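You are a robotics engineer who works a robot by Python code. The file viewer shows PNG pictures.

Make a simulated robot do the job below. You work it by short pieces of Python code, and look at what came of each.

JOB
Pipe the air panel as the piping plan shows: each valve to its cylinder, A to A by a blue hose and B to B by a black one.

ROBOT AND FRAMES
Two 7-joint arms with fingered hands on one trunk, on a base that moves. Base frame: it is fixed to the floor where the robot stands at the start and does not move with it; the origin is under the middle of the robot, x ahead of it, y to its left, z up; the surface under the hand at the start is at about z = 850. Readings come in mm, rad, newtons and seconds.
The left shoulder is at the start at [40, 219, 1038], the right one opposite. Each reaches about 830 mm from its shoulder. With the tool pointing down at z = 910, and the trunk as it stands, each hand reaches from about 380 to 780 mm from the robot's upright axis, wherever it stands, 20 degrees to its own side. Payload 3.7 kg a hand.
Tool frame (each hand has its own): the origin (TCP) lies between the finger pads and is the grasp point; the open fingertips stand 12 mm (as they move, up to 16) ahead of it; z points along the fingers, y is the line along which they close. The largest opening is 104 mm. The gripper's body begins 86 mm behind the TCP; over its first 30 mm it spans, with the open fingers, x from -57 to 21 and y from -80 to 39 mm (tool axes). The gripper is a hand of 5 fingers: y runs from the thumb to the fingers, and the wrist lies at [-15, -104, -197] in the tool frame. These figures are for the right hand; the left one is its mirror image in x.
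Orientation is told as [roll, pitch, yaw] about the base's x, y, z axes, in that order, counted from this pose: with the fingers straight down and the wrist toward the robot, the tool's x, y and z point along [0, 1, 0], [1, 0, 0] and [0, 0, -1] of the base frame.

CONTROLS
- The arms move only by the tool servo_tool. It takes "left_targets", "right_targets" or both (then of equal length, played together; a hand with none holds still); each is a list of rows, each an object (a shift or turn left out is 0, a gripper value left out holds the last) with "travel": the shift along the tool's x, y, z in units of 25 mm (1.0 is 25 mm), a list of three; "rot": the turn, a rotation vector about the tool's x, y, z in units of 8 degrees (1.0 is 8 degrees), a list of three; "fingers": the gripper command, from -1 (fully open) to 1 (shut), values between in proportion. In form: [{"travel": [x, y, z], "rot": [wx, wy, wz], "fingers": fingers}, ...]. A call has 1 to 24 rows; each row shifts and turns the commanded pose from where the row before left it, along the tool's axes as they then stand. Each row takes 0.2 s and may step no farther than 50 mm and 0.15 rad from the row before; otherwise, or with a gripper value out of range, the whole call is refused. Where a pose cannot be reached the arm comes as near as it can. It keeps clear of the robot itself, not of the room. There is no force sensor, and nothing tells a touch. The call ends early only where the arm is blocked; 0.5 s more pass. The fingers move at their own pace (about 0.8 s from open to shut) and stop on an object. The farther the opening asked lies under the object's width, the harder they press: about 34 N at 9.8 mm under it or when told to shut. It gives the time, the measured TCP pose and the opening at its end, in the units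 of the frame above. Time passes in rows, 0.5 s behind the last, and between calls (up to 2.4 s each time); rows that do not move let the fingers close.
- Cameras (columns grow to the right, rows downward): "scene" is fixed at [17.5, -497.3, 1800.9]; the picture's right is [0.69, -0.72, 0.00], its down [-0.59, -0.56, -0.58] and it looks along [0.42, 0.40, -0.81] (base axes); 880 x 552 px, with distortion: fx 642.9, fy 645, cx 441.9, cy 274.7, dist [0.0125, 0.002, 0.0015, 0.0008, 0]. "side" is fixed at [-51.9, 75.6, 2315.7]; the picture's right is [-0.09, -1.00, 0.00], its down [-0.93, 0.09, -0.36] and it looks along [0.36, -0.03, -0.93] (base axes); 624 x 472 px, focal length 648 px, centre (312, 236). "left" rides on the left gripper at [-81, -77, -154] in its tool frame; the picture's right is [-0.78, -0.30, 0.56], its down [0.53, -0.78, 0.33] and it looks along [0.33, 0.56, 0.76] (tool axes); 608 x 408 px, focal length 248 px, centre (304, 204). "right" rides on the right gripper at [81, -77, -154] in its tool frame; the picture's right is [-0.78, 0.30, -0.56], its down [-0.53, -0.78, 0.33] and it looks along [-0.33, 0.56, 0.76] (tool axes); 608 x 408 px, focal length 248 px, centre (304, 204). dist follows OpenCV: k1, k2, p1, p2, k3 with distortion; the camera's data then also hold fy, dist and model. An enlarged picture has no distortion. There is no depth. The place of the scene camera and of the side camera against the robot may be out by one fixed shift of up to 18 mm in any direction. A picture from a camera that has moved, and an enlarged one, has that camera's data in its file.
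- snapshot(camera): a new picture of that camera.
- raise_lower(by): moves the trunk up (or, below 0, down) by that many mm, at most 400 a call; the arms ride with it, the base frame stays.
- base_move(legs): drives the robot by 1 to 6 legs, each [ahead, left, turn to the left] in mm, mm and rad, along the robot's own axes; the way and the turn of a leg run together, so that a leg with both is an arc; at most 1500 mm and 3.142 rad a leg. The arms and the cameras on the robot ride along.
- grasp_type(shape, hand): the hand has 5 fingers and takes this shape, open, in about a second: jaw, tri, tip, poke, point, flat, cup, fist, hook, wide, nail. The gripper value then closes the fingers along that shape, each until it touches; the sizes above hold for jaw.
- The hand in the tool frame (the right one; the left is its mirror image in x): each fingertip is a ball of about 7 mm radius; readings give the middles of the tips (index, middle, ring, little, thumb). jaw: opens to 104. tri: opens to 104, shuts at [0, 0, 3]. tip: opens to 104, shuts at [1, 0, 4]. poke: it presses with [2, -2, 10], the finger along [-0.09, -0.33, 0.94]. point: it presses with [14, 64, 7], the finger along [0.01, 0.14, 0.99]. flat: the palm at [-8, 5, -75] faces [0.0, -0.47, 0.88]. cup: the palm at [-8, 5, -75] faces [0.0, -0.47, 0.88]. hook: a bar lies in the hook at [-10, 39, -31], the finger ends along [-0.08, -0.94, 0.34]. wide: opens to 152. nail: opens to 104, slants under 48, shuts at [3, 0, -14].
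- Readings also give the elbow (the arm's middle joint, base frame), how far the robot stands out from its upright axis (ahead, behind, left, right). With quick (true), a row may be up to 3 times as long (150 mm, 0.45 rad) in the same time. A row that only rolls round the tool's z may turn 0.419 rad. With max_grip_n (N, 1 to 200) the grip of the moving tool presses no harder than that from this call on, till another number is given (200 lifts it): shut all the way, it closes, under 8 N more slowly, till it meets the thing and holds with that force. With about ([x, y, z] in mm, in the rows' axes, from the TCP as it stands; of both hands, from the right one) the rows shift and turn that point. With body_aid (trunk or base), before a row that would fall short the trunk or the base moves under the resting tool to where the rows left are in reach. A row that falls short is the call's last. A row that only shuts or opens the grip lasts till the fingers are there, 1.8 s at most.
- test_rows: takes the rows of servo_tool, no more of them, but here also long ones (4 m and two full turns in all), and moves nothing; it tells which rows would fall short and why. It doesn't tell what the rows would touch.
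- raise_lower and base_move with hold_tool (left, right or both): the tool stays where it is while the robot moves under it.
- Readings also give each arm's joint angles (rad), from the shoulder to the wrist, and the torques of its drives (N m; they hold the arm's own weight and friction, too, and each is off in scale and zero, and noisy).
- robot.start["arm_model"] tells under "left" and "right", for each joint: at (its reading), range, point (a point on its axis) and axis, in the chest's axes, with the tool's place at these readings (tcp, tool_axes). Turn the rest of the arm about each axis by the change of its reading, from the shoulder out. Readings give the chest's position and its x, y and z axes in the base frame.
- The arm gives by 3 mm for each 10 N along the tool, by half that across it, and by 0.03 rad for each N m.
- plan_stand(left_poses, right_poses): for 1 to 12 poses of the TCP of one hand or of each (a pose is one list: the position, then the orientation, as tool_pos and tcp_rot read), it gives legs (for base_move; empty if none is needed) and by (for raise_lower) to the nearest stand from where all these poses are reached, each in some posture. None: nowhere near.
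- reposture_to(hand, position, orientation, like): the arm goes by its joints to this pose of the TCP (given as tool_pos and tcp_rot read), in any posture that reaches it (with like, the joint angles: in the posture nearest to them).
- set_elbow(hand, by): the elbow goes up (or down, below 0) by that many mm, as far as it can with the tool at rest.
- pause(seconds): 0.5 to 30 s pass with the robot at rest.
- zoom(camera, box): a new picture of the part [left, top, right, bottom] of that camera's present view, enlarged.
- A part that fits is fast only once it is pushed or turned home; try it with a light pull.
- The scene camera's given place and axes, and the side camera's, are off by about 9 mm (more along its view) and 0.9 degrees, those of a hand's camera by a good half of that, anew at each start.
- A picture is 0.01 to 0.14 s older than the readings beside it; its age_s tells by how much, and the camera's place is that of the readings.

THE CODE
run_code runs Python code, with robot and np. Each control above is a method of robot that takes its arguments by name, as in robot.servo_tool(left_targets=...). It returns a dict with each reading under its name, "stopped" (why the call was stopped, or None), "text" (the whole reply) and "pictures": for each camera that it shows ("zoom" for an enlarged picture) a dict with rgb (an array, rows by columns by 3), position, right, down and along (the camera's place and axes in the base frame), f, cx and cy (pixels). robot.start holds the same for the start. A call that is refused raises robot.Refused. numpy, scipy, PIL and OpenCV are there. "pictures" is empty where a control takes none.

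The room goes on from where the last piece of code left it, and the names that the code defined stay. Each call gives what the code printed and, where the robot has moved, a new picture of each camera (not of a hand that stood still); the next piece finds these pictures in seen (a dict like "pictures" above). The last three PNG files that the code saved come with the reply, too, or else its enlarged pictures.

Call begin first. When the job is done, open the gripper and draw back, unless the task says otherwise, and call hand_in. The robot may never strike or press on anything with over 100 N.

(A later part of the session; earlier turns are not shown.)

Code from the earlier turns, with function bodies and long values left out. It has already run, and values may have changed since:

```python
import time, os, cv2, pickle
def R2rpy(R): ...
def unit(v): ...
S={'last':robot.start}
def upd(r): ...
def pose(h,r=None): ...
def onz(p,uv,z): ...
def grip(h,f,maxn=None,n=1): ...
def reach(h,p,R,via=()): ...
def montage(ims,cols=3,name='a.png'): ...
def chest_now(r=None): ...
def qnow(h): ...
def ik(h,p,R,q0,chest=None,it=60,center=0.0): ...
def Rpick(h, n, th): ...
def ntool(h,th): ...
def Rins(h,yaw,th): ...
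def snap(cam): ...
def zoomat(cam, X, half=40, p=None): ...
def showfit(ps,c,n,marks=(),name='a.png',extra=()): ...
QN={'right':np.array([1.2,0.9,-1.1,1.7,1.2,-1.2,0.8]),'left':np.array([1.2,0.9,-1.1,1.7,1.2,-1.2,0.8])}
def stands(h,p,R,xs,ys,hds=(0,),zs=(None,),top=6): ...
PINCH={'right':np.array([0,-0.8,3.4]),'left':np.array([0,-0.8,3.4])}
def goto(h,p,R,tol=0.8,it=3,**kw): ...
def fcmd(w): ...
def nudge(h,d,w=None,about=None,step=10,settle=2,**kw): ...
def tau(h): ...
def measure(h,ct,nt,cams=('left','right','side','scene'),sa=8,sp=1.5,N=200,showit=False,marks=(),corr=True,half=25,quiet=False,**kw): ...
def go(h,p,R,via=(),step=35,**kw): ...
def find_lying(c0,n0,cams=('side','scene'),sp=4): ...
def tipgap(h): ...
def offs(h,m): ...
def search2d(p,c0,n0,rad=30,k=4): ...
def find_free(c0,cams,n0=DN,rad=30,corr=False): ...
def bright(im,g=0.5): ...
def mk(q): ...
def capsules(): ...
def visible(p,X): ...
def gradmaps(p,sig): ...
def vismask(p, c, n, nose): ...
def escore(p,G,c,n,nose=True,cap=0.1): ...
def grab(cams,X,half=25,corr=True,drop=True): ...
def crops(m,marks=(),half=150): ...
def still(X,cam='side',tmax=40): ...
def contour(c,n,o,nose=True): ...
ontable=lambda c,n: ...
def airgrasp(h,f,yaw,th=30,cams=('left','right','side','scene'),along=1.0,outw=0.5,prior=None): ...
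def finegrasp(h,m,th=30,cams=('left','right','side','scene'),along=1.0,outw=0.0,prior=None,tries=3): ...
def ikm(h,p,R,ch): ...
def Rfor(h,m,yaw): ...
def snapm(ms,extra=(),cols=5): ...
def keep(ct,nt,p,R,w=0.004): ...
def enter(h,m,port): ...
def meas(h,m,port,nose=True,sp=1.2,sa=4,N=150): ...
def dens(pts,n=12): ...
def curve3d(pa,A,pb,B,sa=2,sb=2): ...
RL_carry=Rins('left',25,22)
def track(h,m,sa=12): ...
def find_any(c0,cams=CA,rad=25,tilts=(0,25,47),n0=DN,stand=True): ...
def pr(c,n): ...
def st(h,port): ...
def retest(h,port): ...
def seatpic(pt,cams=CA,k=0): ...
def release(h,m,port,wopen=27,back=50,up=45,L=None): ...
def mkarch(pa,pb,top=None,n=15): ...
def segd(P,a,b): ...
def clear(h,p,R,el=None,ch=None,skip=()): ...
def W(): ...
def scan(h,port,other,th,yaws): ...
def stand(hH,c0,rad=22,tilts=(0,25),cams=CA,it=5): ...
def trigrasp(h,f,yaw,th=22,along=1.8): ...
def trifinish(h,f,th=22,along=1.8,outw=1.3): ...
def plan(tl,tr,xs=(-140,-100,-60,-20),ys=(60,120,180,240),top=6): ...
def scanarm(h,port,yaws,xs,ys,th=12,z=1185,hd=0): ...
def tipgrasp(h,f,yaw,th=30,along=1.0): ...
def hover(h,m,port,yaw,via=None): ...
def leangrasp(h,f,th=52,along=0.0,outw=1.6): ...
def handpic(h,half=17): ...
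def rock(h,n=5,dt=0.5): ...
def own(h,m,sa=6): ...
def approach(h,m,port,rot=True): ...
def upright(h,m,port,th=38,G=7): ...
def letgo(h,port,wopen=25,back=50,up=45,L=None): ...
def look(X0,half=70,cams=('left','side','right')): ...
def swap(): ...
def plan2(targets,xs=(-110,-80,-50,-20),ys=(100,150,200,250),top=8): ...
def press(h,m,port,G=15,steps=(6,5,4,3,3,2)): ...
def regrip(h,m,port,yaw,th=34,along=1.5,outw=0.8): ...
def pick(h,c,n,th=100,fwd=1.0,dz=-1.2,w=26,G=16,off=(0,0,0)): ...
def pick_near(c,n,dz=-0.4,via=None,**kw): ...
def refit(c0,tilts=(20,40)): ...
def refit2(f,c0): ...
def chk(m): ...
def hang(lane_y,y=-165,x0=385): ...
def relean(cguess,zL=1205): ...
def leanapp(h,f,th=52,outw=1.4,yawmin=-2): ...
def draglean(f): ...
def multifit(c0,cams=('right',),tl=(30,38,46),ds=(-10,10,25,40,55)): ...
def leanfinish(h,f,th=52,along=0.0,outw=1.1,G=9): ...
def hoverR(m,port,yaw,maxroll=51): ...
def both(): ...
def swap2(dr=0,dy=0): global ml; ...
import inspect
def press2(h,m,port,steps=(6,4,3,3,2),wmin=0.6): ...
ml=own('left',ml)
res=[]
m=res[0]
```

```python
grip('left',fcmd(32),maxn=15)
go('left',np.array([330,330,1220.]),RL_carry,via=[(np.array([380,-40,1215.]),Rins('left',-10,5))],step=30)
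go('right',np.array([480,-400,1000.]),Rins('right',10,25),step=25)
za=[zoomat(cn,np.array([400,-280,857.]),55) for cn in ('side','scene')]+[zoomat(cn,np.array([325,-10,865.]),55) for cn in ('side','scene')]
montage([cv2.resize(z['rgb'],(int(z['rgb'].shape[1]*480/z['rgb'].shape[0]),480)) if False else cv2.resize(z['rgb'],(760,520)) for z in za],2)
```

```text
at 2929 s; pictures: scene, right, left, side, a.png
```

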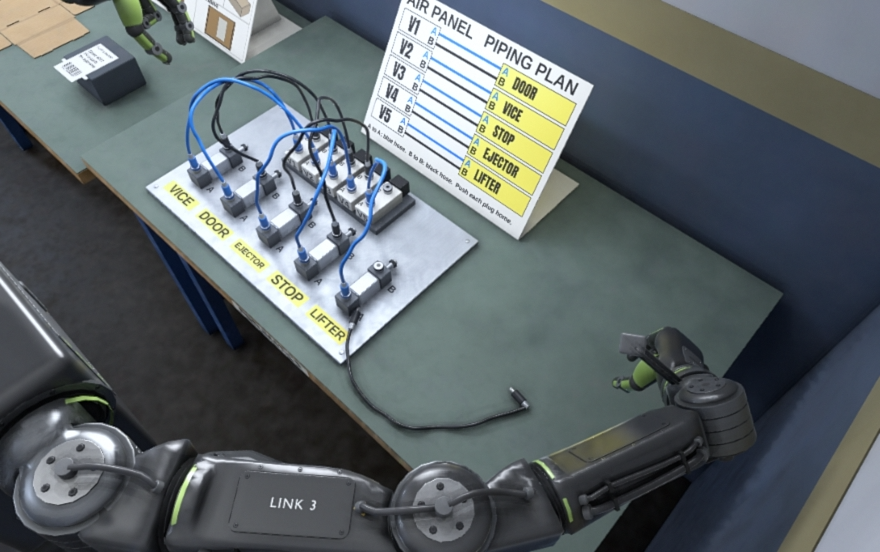

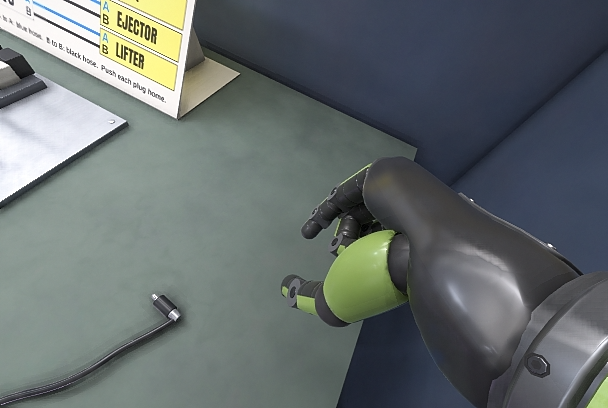

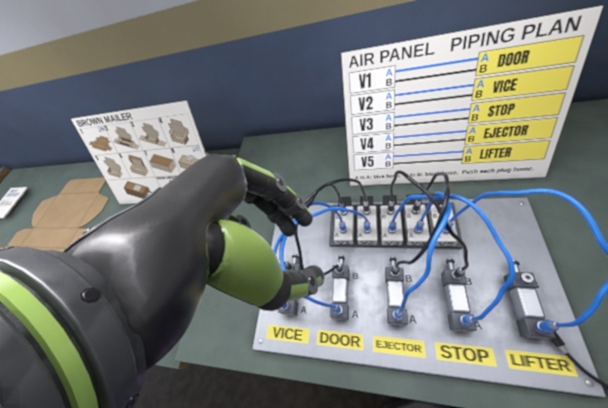

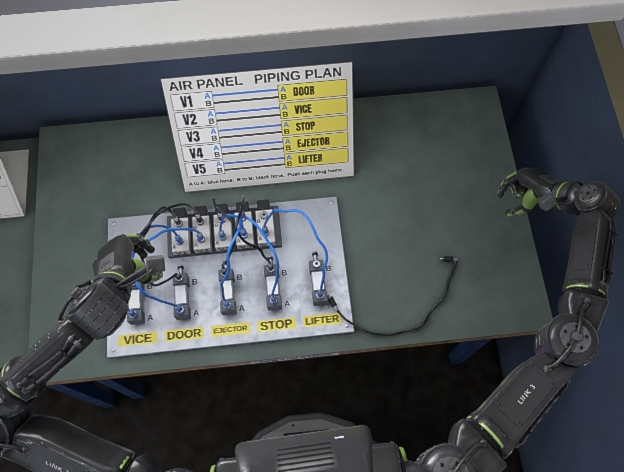

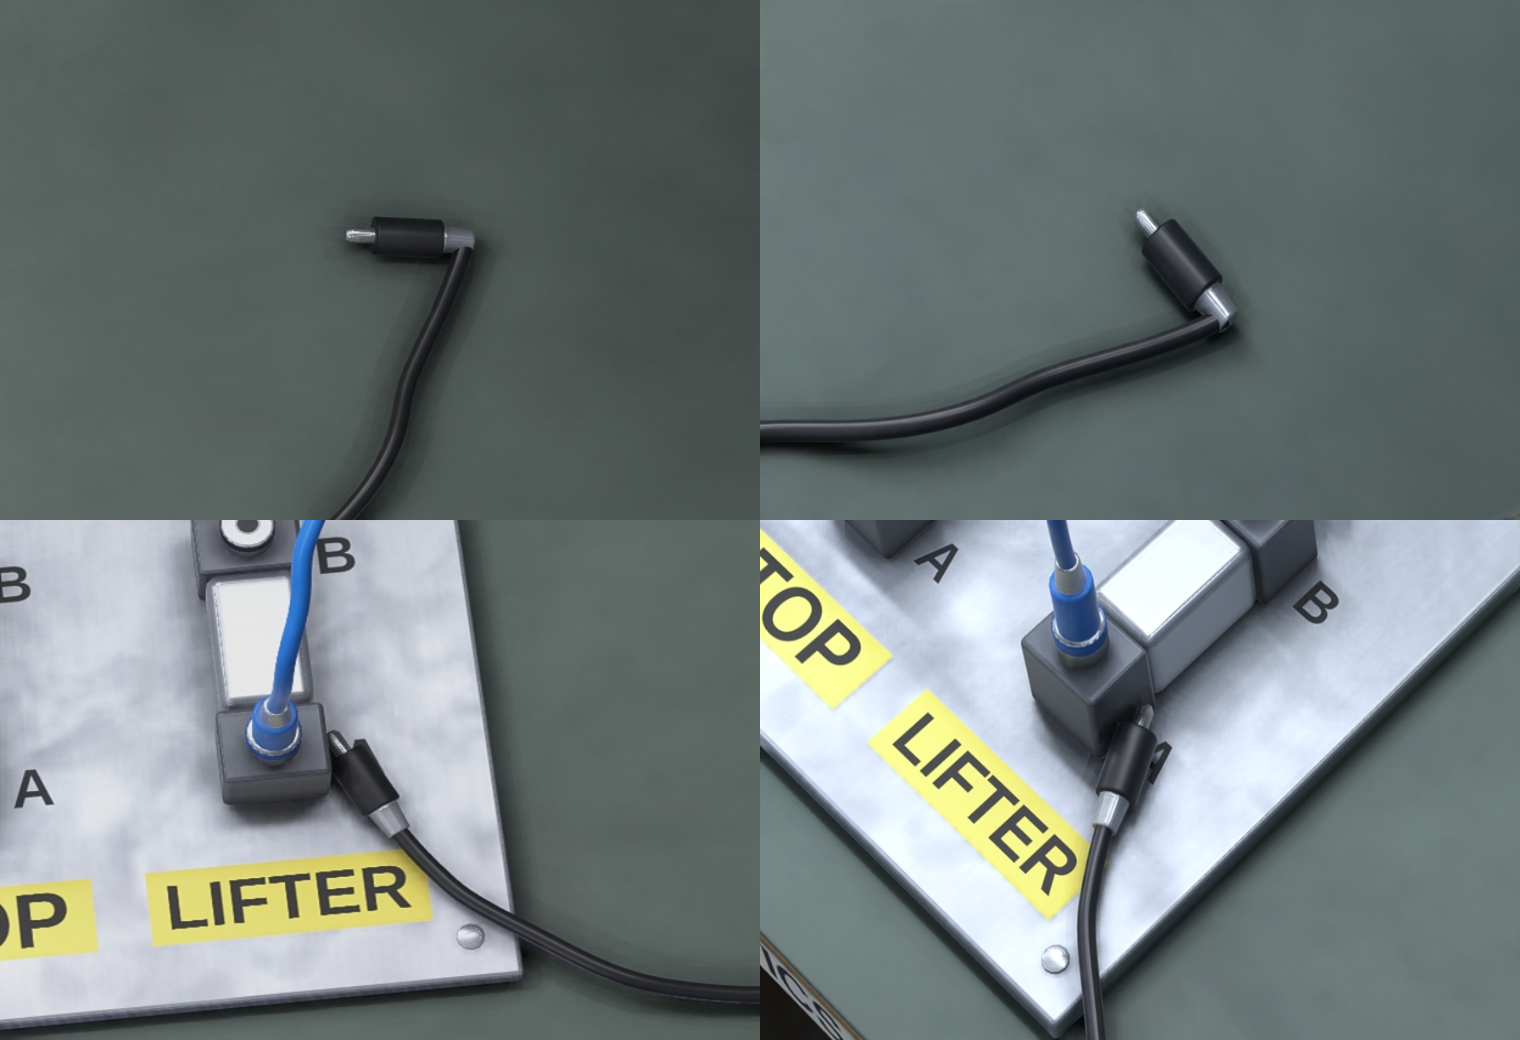

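```python
psd=snap('side'); c0=onz(psd,(448,259),856.5); print(c0)
c,n,ps=find_lying(c0,[0.1,0.99,0],cams=('side','scene','right')); print(c,n); showfit(ps,c,n)
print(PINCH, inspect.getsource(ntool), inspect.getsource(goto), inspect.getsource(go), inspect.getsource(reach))
for yaw in (0,-40,-80,-110,-130):
    R=Rins('right',yaw,0); q,e,m,el=ik('right',c+[20,0,10],R,QN['right'],chest_now(),it=40,center=0.4); print(yaw,round(e,1),round(m,2),el.round(0))
```

```text
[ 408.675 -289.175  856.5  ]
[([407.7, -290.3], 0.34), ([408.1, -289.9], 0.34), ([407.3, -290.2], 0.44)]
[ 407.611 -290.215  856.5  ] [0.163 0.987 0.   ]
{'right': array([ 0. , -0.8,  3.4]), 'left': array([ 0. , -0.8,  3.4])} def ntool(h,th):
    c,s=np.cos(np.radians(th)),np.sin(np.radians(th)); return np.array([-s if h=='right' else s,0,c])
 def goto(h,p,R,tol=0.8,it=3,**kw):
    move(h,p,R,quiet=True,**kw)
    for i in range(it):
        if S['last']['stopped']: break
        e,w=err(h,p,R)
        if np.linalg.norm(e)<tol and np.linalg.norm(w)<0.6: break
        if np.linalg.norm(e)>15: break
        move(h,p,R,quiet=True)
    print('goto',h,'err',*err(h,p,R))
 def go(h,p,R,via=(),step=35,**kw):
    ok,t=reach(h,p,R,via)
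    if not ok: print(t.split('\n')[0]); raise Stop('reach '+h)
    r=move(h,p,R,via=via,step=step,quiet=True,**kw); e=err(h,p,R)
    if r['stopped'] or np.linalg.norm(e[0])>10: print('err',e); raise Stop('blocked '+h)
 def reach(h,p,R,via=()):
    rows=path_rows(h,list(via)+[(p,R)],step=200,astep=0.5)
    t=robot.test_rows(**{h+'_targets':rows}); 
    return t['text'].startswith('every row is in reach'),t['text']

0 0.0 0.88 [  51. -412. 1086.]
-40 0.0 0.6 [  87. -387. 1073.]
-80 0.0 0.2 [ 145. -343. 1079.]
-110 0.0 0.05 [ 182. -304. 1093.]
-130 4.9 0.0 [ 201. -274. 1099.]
at 2929 s; pictures: a.png
```

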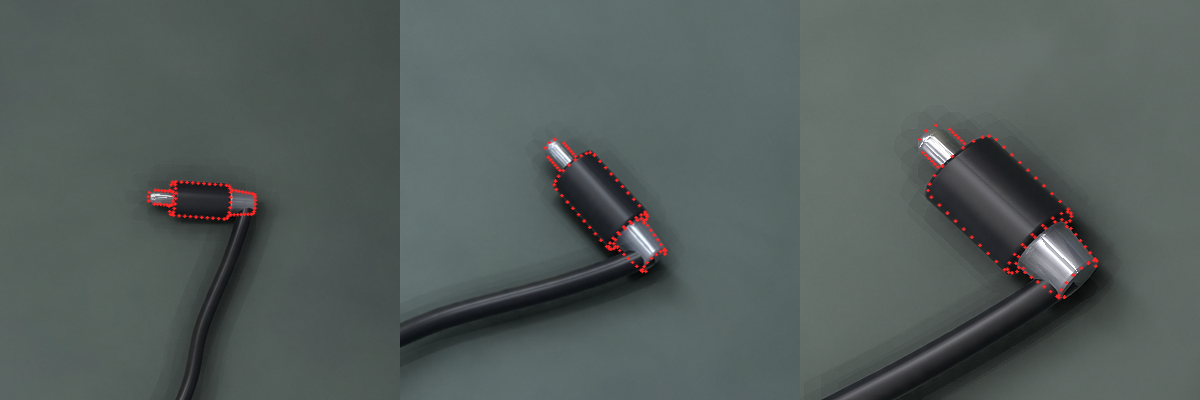

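```python
R=Rpick('right',n,-80); print(np.degrees(R2rpy(R)))
go('right',c+[0,0,70],R,step=25)
pick('right',c,n,-80,fwd=3.0,dz=-0.6,w=21,G=14)
mr=measure('right',PINCH['right']+[-3,0,1.5],ntool('right',-80),cams=('right','scene','side'),corr=False,sp=2,sa=8,N=400); offs('right',mr); snapm([mr])
```

```text
[10.    0.   -9.41]
[([407.6, -290.6], 0.27)]
goto right err [ 1.059  0.643 -1.352] [ 0.13   0.27  -0.242]
w 20.4 tips [0.0, 16.8, 3.8] [-0.5, -18.8, 3.3] pos [408.8, -287.7, 862.6]
w 3.3 tips [0.9, 8.1, 4.0] [-0.8, -15.2, 3.3] pos [407.3, -286.2, 862.3]
w 3.8 tips [0.9, 8.1, 4.0] [-2.1, -13.4, 4.1] pos [408.2, -285.7, 862.6]
w 4.6 tips [0.4, 10.1, 4.1] [0.1, -14.0, 3.0] pos [406.3, -287.6, 882.7]
t 2940.6 c [ 404.5 -292.3  878.4] n [0.066 0.998 0.003] s [0.23, 0.18] np [0, 0] ct [-6.5 -2.2  3.9] th -80.3 ny -0.09
   plug vs pinch: along -6.6 outward -1.4 gap 24.1 w 4.6
at 2941 s; pictures: scene, right, side, a.png
```

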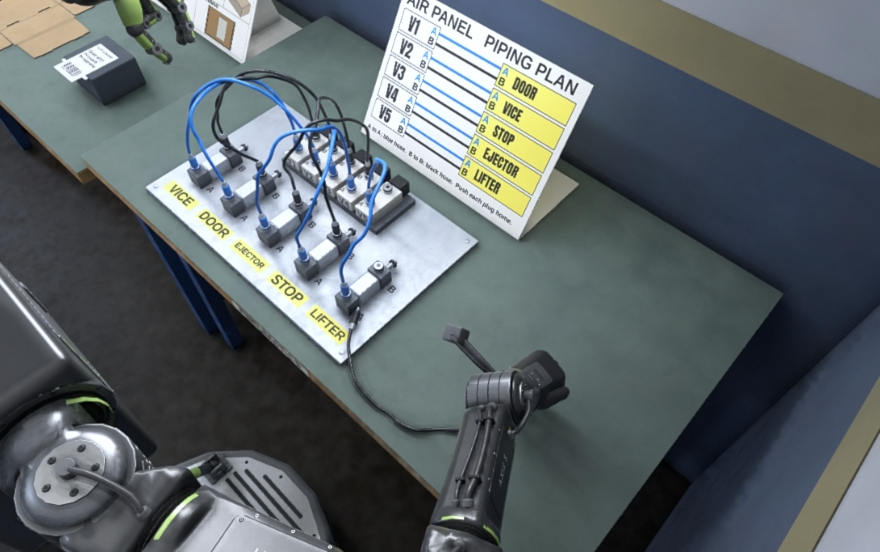

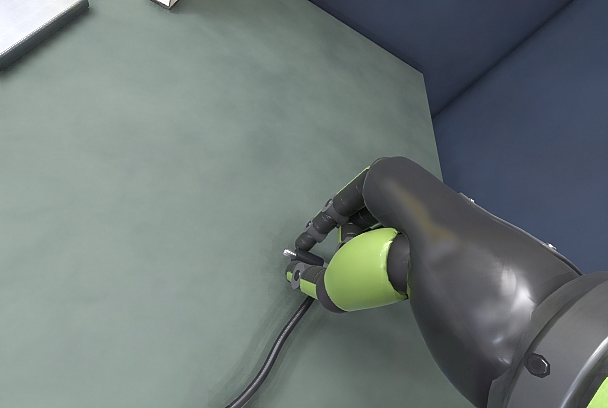

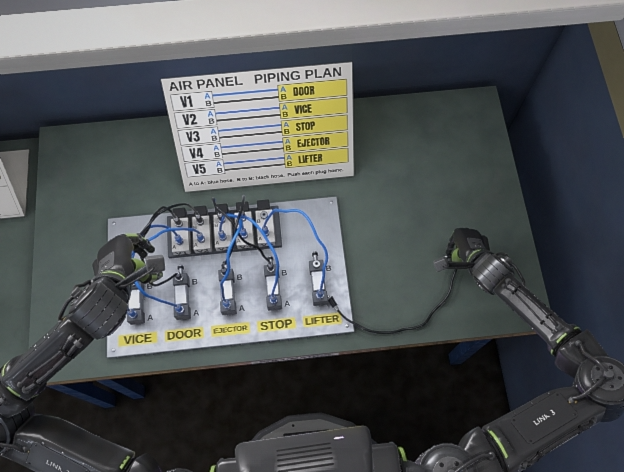

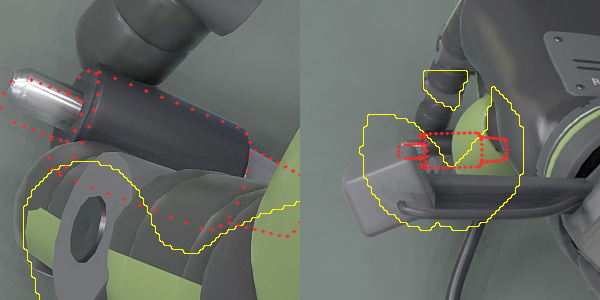

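```python
grip('right',1,maxn=12)
go('right',np.array([450,-310,874.]),Rins('right',-50,8),step=8,astep=0.08); W()
go('right',np.array([490,-330,874.]),Rins('right',-92,6),step=8,astep=0.08); W()
z=[zoomat(cn,np.array([450,-300,860.]),80) for cn in ('side','scene')]
```

```text
w 30.6 3.3
w 30.6 3.3
at 2947 s; pictures: scene, right, side, 6322_zoom.png, 6324_zoom.png
```

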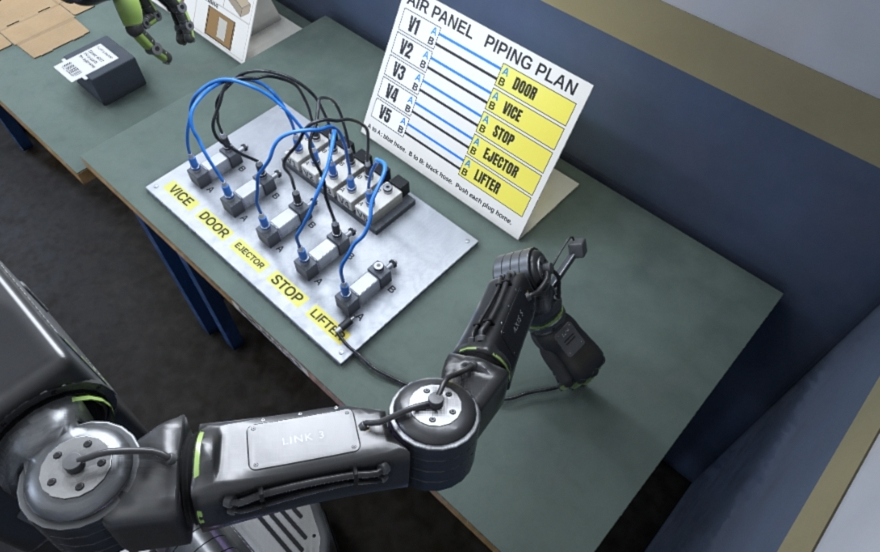

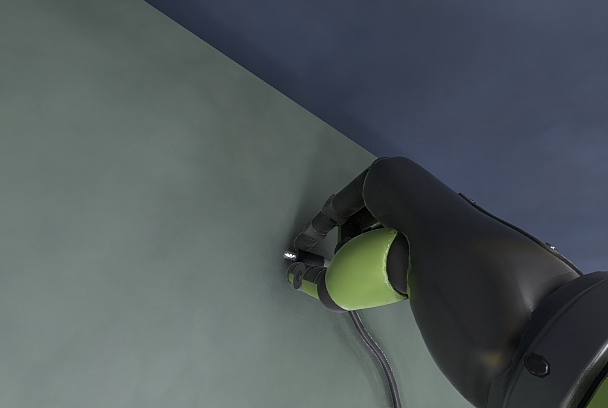

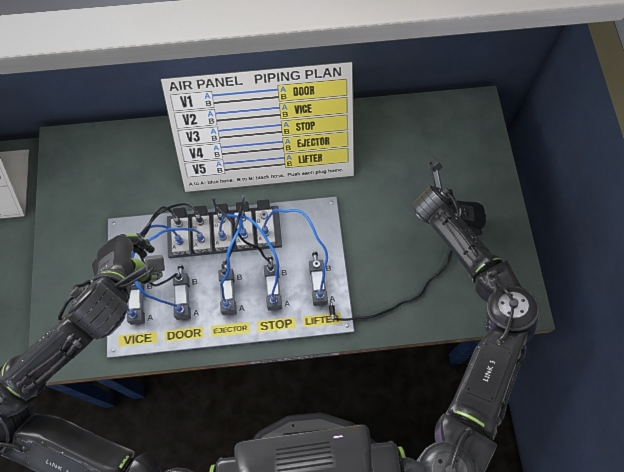

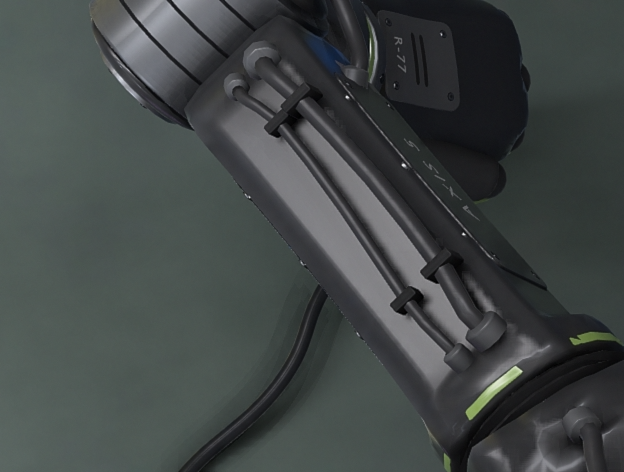

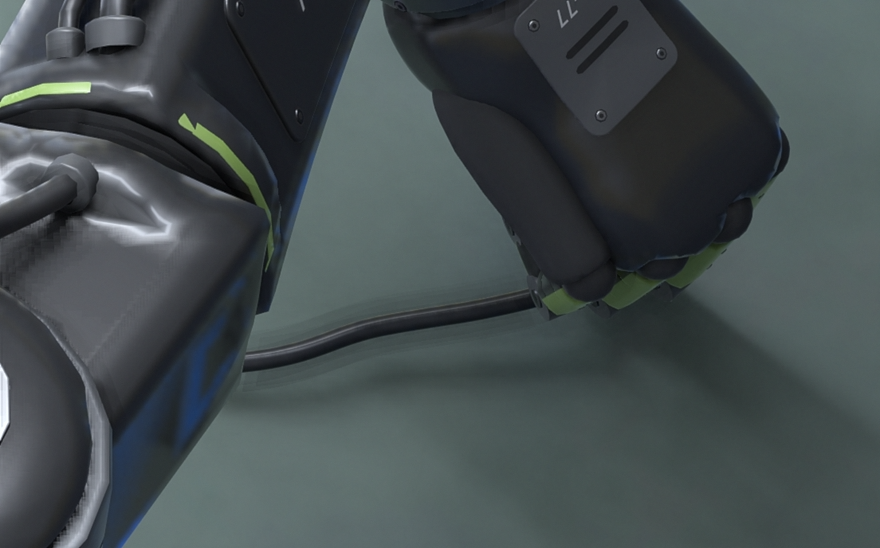

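```python
R=Rins('right',-98,6); print(reach('right',np.array([560,-360,874.]),R))
go('right',np.array([560,-365,874.]),R,step=10,astep=0.08); W()
nudge('right',np.array([0,0,-9.]),step=4); grip('right',fcmd(24),maxn=10); nudge('right',np.array([0,0,40.]),step=12)
go('right',np.array([480,-420,1020.]),Rins('right',10,25),step=25)
z=[zoomat(cn,np.array([540,-360,860.]),60) for cn in ('side','scene')]
```

```text
(False, 'right hand would fall short: row 1 (row 1: the arm is stretched; short by 21.0 mm and 0.035 rad; no clear posture reaches the last pose from here; it does with the base 100.0 mm ahead and 0.0 to the left; it does with the tool turned by [0.314, -0.419, 0.035] rad about the base axes; with body_aid the robot looks for a place from which the rows are in reach)\nright fingertips at the last pose, as now bent (base frame): [[560.0, -369.0, 870.0], [547.0, -355.0, 930.0], [530.0, -350.0, 936.0], [517.0, -347.0, 939.0], [560.0, -346.0, 869.0]]')
right hand would fall short: row 1 (row 1: the arm is stretched; short by 22.0 mm and 0.017 rad; no clear posture reaches the last pose from here; it does with the base 100.0 mm ahead and 0.0 to the left; it does with the tool turned by [-0.07, -0.524, 0.0] rad about the base axes; with body_aid the robot looks for a place from which the rows are in reach)
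Traceback (most recent call last):
  File "code339", line 2, in <module>
    go('right',np.array([560,-365,874.]),R,step=10,astep=0.08); W()
    ~~^^^^^^^^^^^^^^^^^^^^^^^^^^^^^^^^^^^^^^^^^^^^^^^^^^^^^^^^
  File "code59", line 5, in go
    if not ok: print(t.split('\n')[0]); raise Stop('reach '+h)
                                        ^^^^^^^^^^^^^^^^^^^^^^
Stop: reach right
at 2947 s; pictures: scene, side
```

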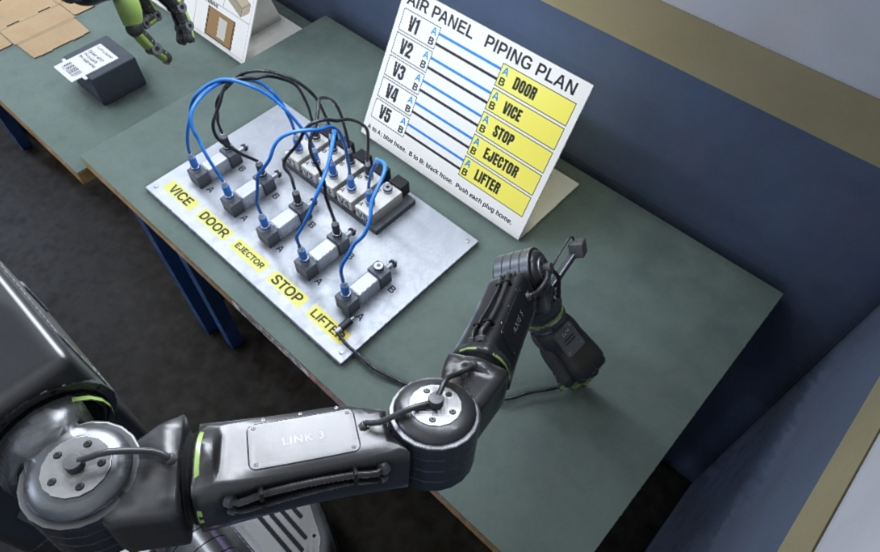

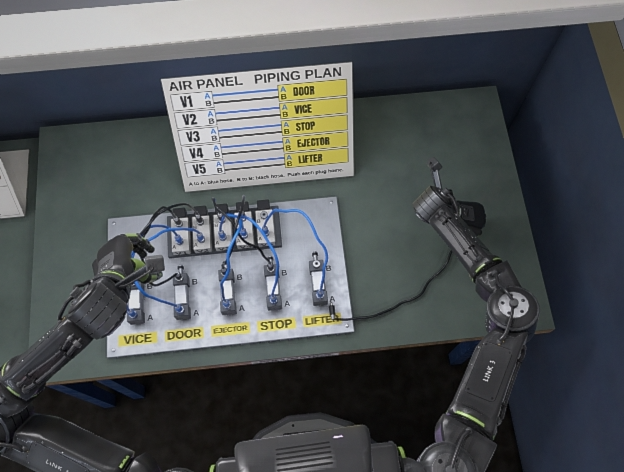

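```python
R=Rins('right',-96,6)
go('right',np.array([505,-385,874.]),R,step=10,astep=0.08); W()
nudge('right',np.array([0,0,-9.]),step=4); grip('right',fcmd(24),maxn=10); nudge('right',np.array([0,0,40.]),step=12)
go('right',np.array([470,-420,1030.]),Rins('right',10,25),step=25)
psd=snap('side')
za=[zoomat(cn,np.array([490,-375,857.]),60) for cn in ('side','scene')]+[zoomat(cn,np.array([310,-50,860.]),60) for cn in ('side','scene')]
montage([cv2.resize(z['rgb'],(760,520)) for z in za],2)
```

```text
w 30.6 3.3
at 2956 s; pictures: scene, right, side, a.png
```

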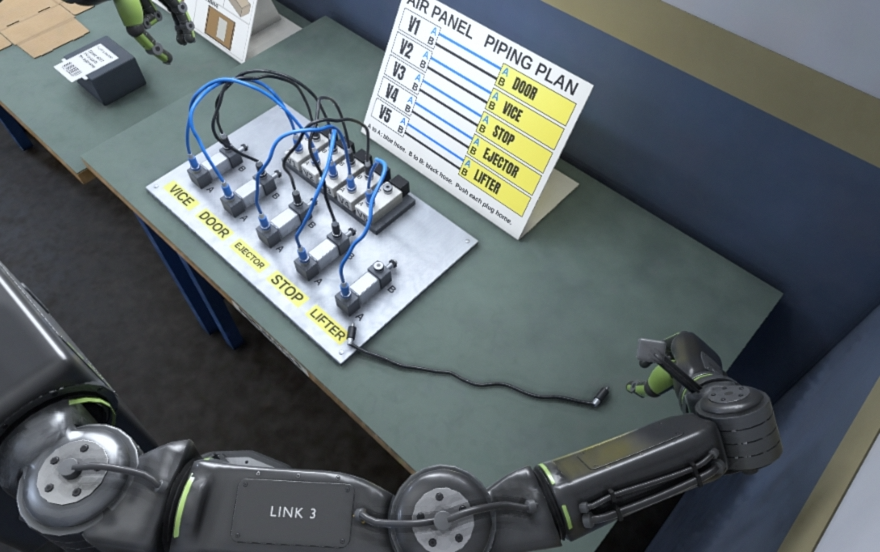

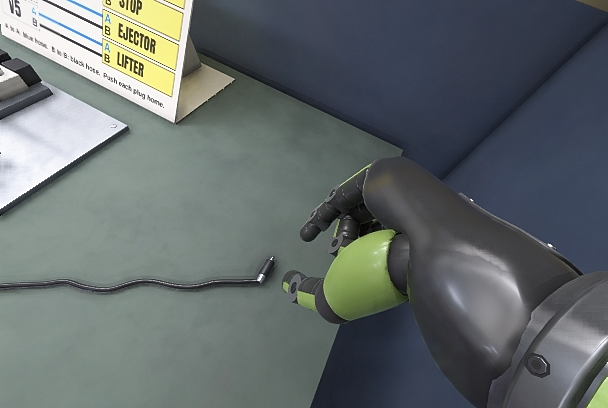

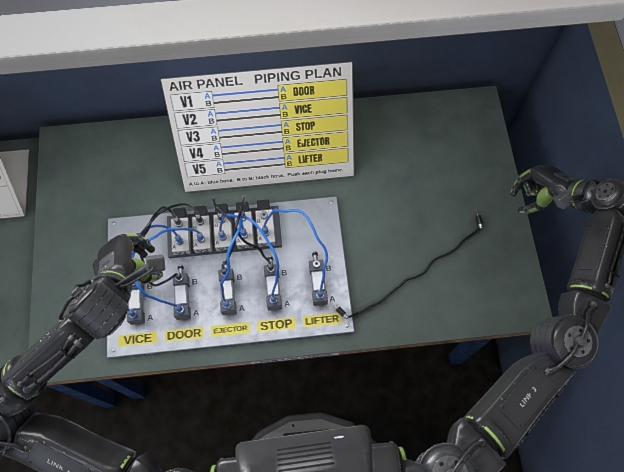

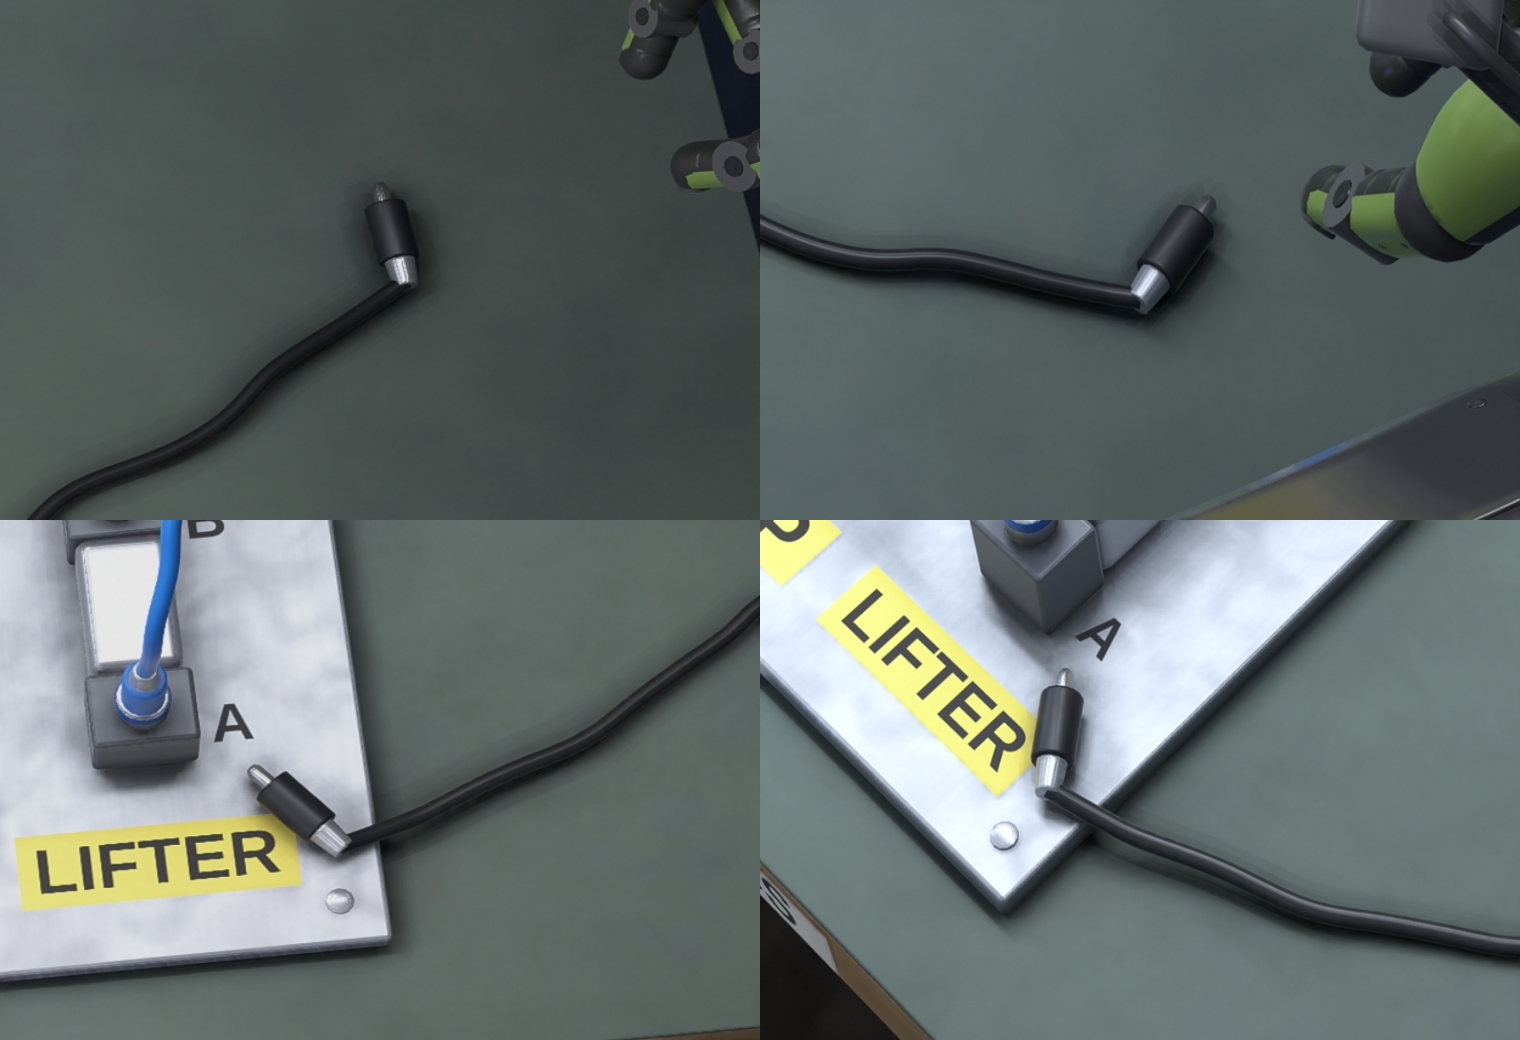

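```python
c0=onz(snap('side'),(480,220),856.5); print(c0)
c,n,ps=find_lying(c0,[0.99,0.1,0],cams=('side','scene','right')); print(c,n); showfit(ps,c,n)
R=Rpick('right',n,100); print(np.degrees(R2rpy(R)), reach('right',c+[0,0,6],R,via=[(c+[0,0,80],R)]))
o=stands('right',c+[0,0,6],R,(-114,-80,-45),(83,120,160),top=12)
for th in (90,110):
    R=Rpick('right',n,th); print(th,ik('right',c+[0,0,6],R,qnow('right'),chest_now(),it=40,center=0.1)[1:])
```

```text
[ 500.789 -383.062  856.5  ]
[([500.4, -381.1], 0.36), ([500.2, -380.9], 0.38), ([500.6, -382.4], 0.41)]
[ 500.246 -380.936  856.5  ] [0.999 0.044 0.   ]
[10.     0.    92.525] (False, 'right hand would fall short: row 1, 2, 3, 4 (row 1: the arm is stretched; short by 27.0 mm and 0.367 rad; no clear posture reaches the last pose from here; it does with the base 200.0 mm ahead and 0.0 to the left; with body_aid the robot looks for a place from which the rows are in reach)\nright fingertips at the last pose, as now bent (base frame): [[499.0, -362.0, 858.0], [517.0, -385.0, 907.0], [535.0, -387.0, 913.0], [548.0, -387.0, 917.0], [501.0, -402.0, 859.0]]')
90 (np.float64(90.84398864453897), 1.1102230246251565e-16, array([ 208.398, -284.816, 1144.345]))
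110 (np.float64(168.32255036115697), 0.13662893409765697, array([ 176.857, -329.596, 1131.268]))
at 2956 s; pictures: scene, side, a.png
```

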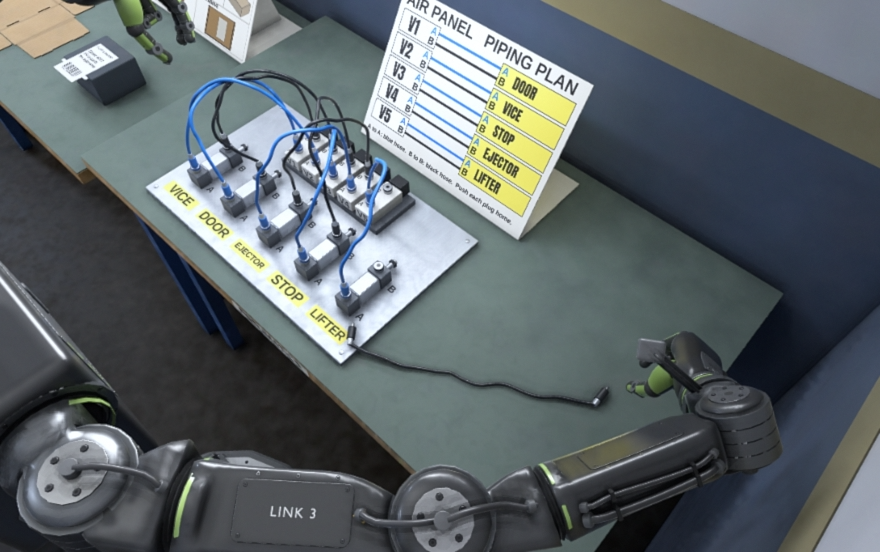

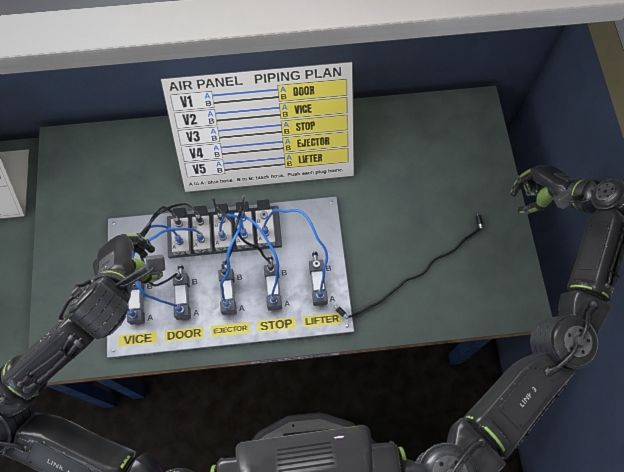

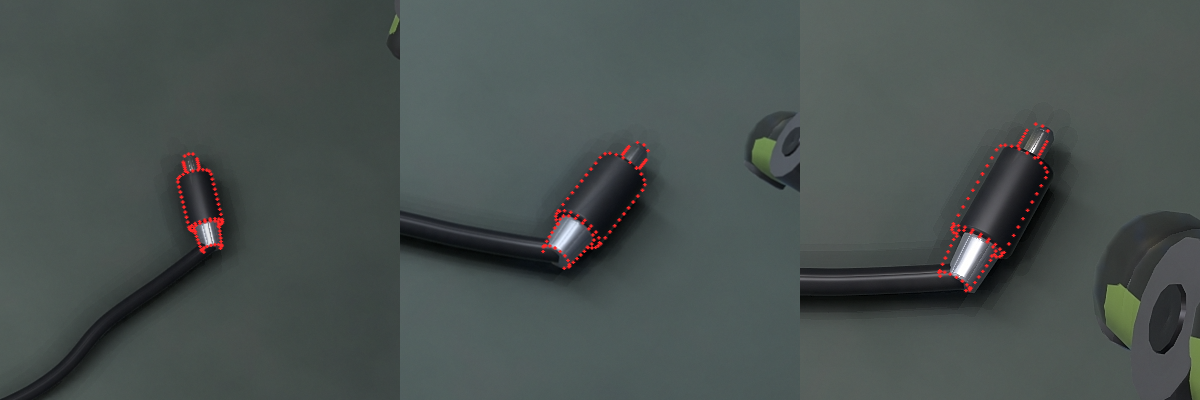

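```python
R=Rpick('right',n,-80); print(np.degrees(R2rpy(R)))
go('right',c+[0,0,70],R,via=[(c+[-30,20,130],Rins('right',-45,12))],step=25)
pick('right',c,n,-80,fwd=0.0,dz=-0.7,w=21,G=15)
mr=measure('right',PINCH['right']+[0,0,1.5],ntool('right',-80),cams=('right',),corr=False,sp=2,sa=8,N=400); offs('right',mr); snapm([mr])
```

```text
[ 10.      0.    -87.475]
[([499.6, -381.6], 0.33)]
goto right err [0.674 0.286 0.848] [-0.058  0.024 -0.165]
w 20.1 tips [0.6, 17.4, 4.1] [0.1, -18.0, 3.6] pos [498.4, -381.0, 863.0]
w 3.9 tips [1.5, 11.5, 5.1] [-0.8, -14.5, 3.5] pos [498.8, -378.5, 863.2]
w 4.3 tips [8.0, 7.6, 4.7] [-3.1, -10.3, 3.5] pos [499.8, -378.7, 861.9]
w 4.7 tips [1.3, 9.7, 4.1] [0.9, -13.2, 4.2] pos [499.5, -379.2, 882.2]
t 2968.7 c [ 499.2 -379.4  875.8] n [0.997 0.064 0.04 ] s [0.27] np [0] ct [ 0.1 -0.5  6.1] th -82.2 ny -0.02
   plug vs pinch: along -0.7 outward -2.1 gap 22.9 w 4.7
at 2969 s; pictures: scene, right, side, a.png
```

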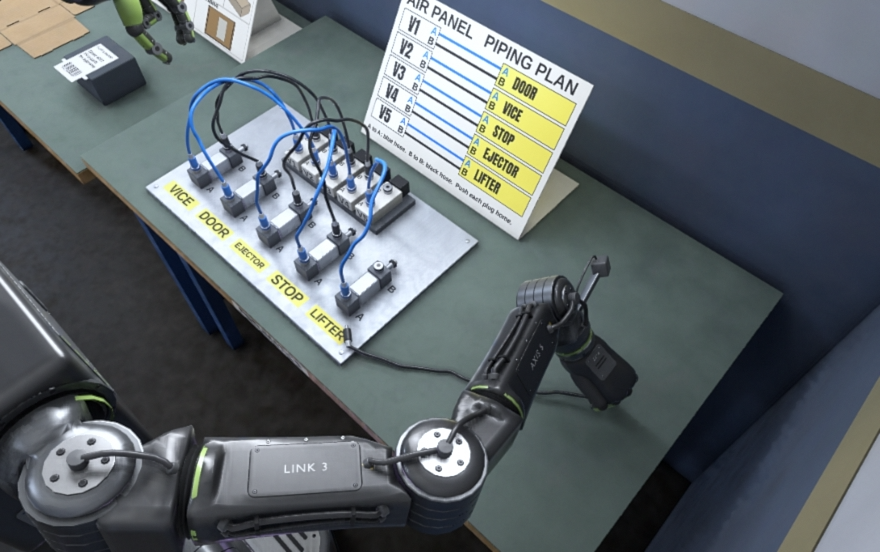

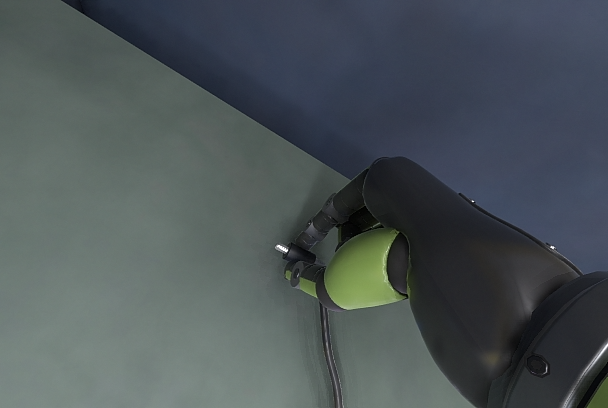

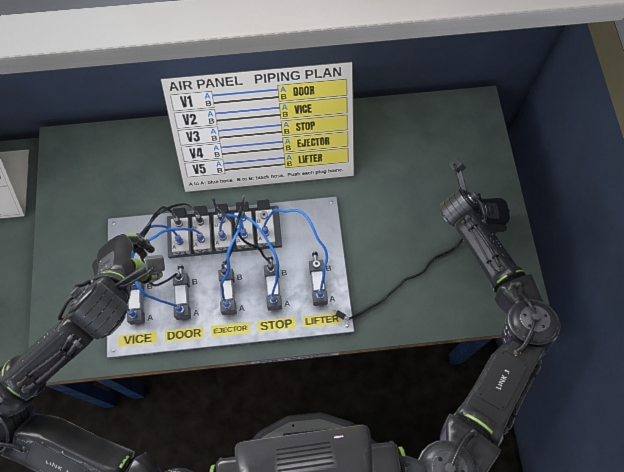

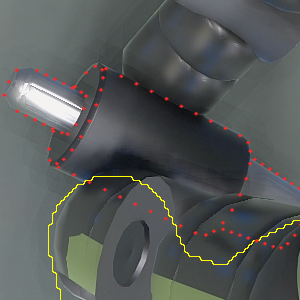

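```python
grip('right',1,maxn=13)
go('left',np.array([340,-20,1190.]),Rins('left',-20,25),via=[(np.array([335,150,1225.]),Rins('left',0,15))],step=30)
go('right',np.array([490,-380,1040.]),Rins('right',-88,0),step=12); W(); mr=chk(mr)
p,R=pose('right')
za=[zoomat(cn,p+[-20,0,-20],60) for cn in ('left','scene','right')]
montage([cv2.resize(z['rgb'],(620,420)) for z in za],3)
```

```text
w 30.6 4.4
right t 2976.4 ct [-0.3 -0.9  6.1] th -80 ny -0.08 [0.35] w 4.4 thumb [0.2, -12.8, 4.0]
   plug vs pinch: along -0.8 outward -2.2 gap 22.5 w 4.4
at 2976 s; pictures: scene, right, left, side, a.png
```

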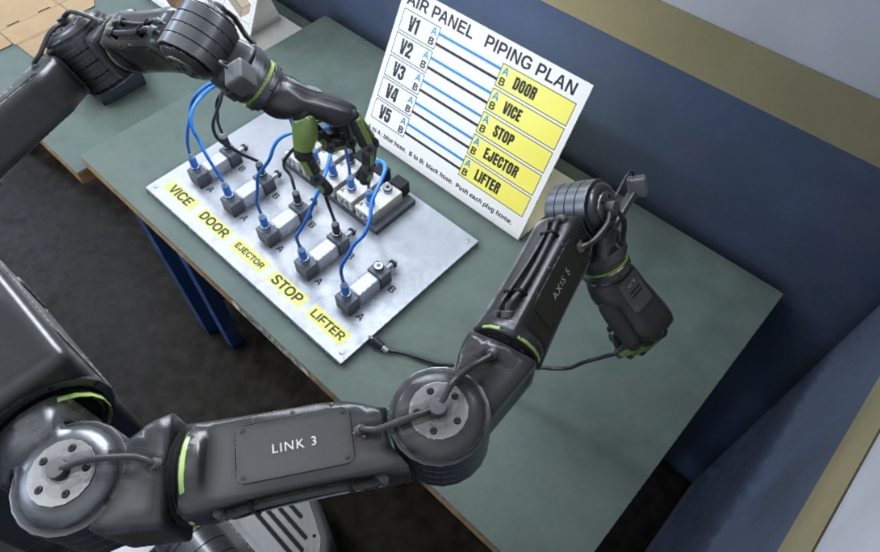

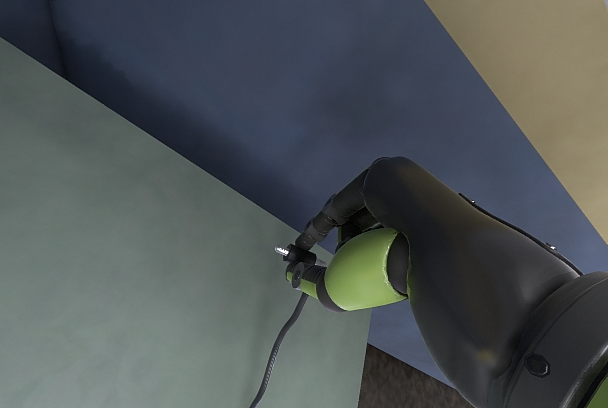

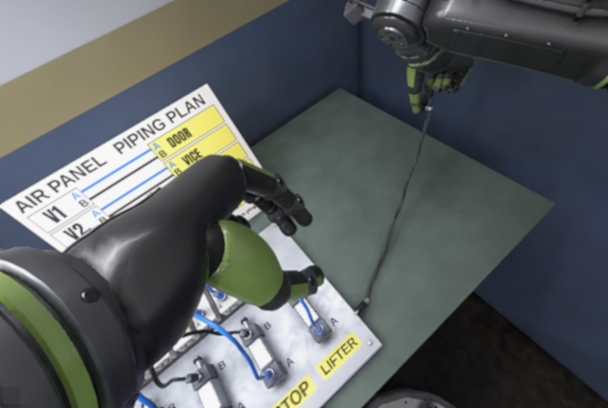

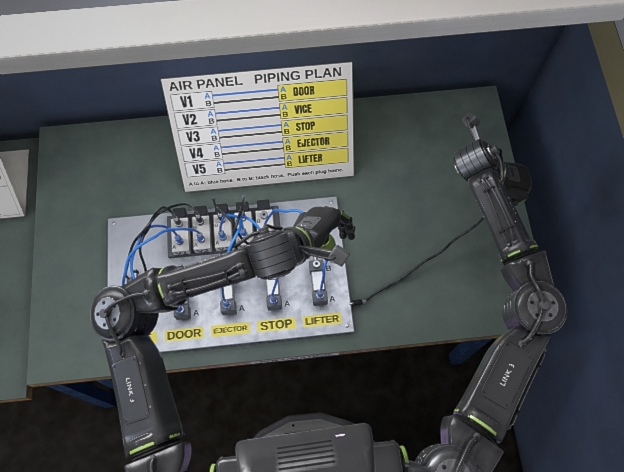

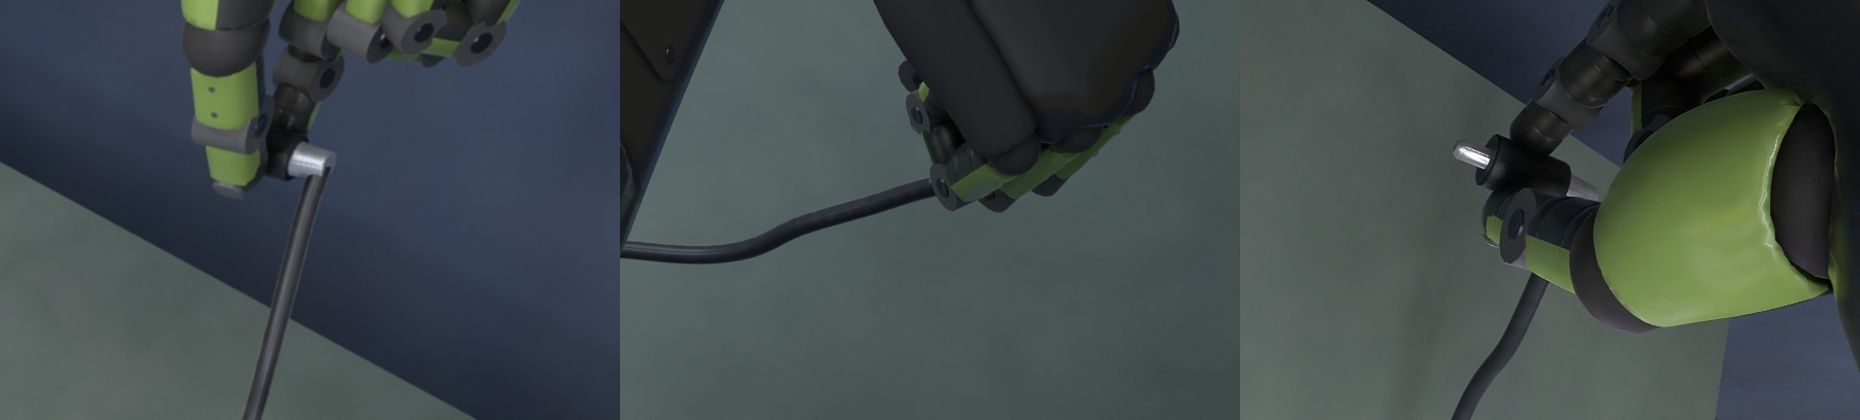

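```python
for pos in ((340,-260,875),(370,-300,875),(400,-220,875)):
    for yaw in (60,75,90):
        q,e,m,el=ik('right',np.array(pos,float),Rins('right',yaw,10),QN['right'],chest_now(),it=60,center=0.4)
        q2,e2,m2,el2=ik('right',np.array(pos,float),Rins('right',yaw-180,10),QN['right'],chest_now(),it=60,center=0.4)
        print(pos,yaw,round(e,1),round(m,2),el.round(0),'|',round(e2,1),round(m2,2),el2.round(0))
print(reach('right',np.array([350,-270,875.]),Rins('right',85,10),via=[(np.array([440,-300,1000.]),Rins('right',-30,5)),(np.array([420,-280,930.]),Rins('right',40,10))]))
```

```text
(340, -260, 875) 60 0.0 0.71 [  38. -407. 1071.] | 13.3 0.0 [ 149. -353. 1116.]
(340, -260, 875) 75 0.0 0.55 [  68. -397. 1077.] | 22.1 0.0 [ 124. -364. 1088.]
(340, -260, 875) 90 0.0 0.41 [  97. -384. 1086.] | 20.4 0.0 [  86. -364. 1040.]
(370, -300, 875) 60 0.0 0.6 [  67. -394. 1071.] | 16.3 0.0 [ 140. -352. 1095.]
(370, -300, 875) 75 0.0 0.44 [  99. -379. 1081.] | 17.6 0.0 [ 111. -357. 1058.]
(370, -300, 875) 90 0.0 0.29 [ 130. -361. 1092.] | 0.0 0.06 [  83. -365. 1040.]
(400, -220, 875) 60 0.0 0.68 [  99. -369. 1061.] | 17.5 0.0 [ 190. -296. 1105.]
(400, -220, 875) 75 0.0 0.52 [ 127. -351. 1071.] | 32.7 0.0 [ 166. -308. 1070.]
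(400, -220, 875) 90 0.0 0.36 [ 156. -329. 1083.] | 38.2 0.0 [ 125. -292. 1003.]
(True, 'every row is in reach\nright fingertips at the last pose, as now bent (base frame): [[347.0, -260.0, 872.0], [366.0, -274.0, 933.0], [383.0, -277.0, 937.0], [396.0, -281.0, 939.0], [346.0, -283.0, 872.0]]')
at 2976 s; pictures: scene, side
```

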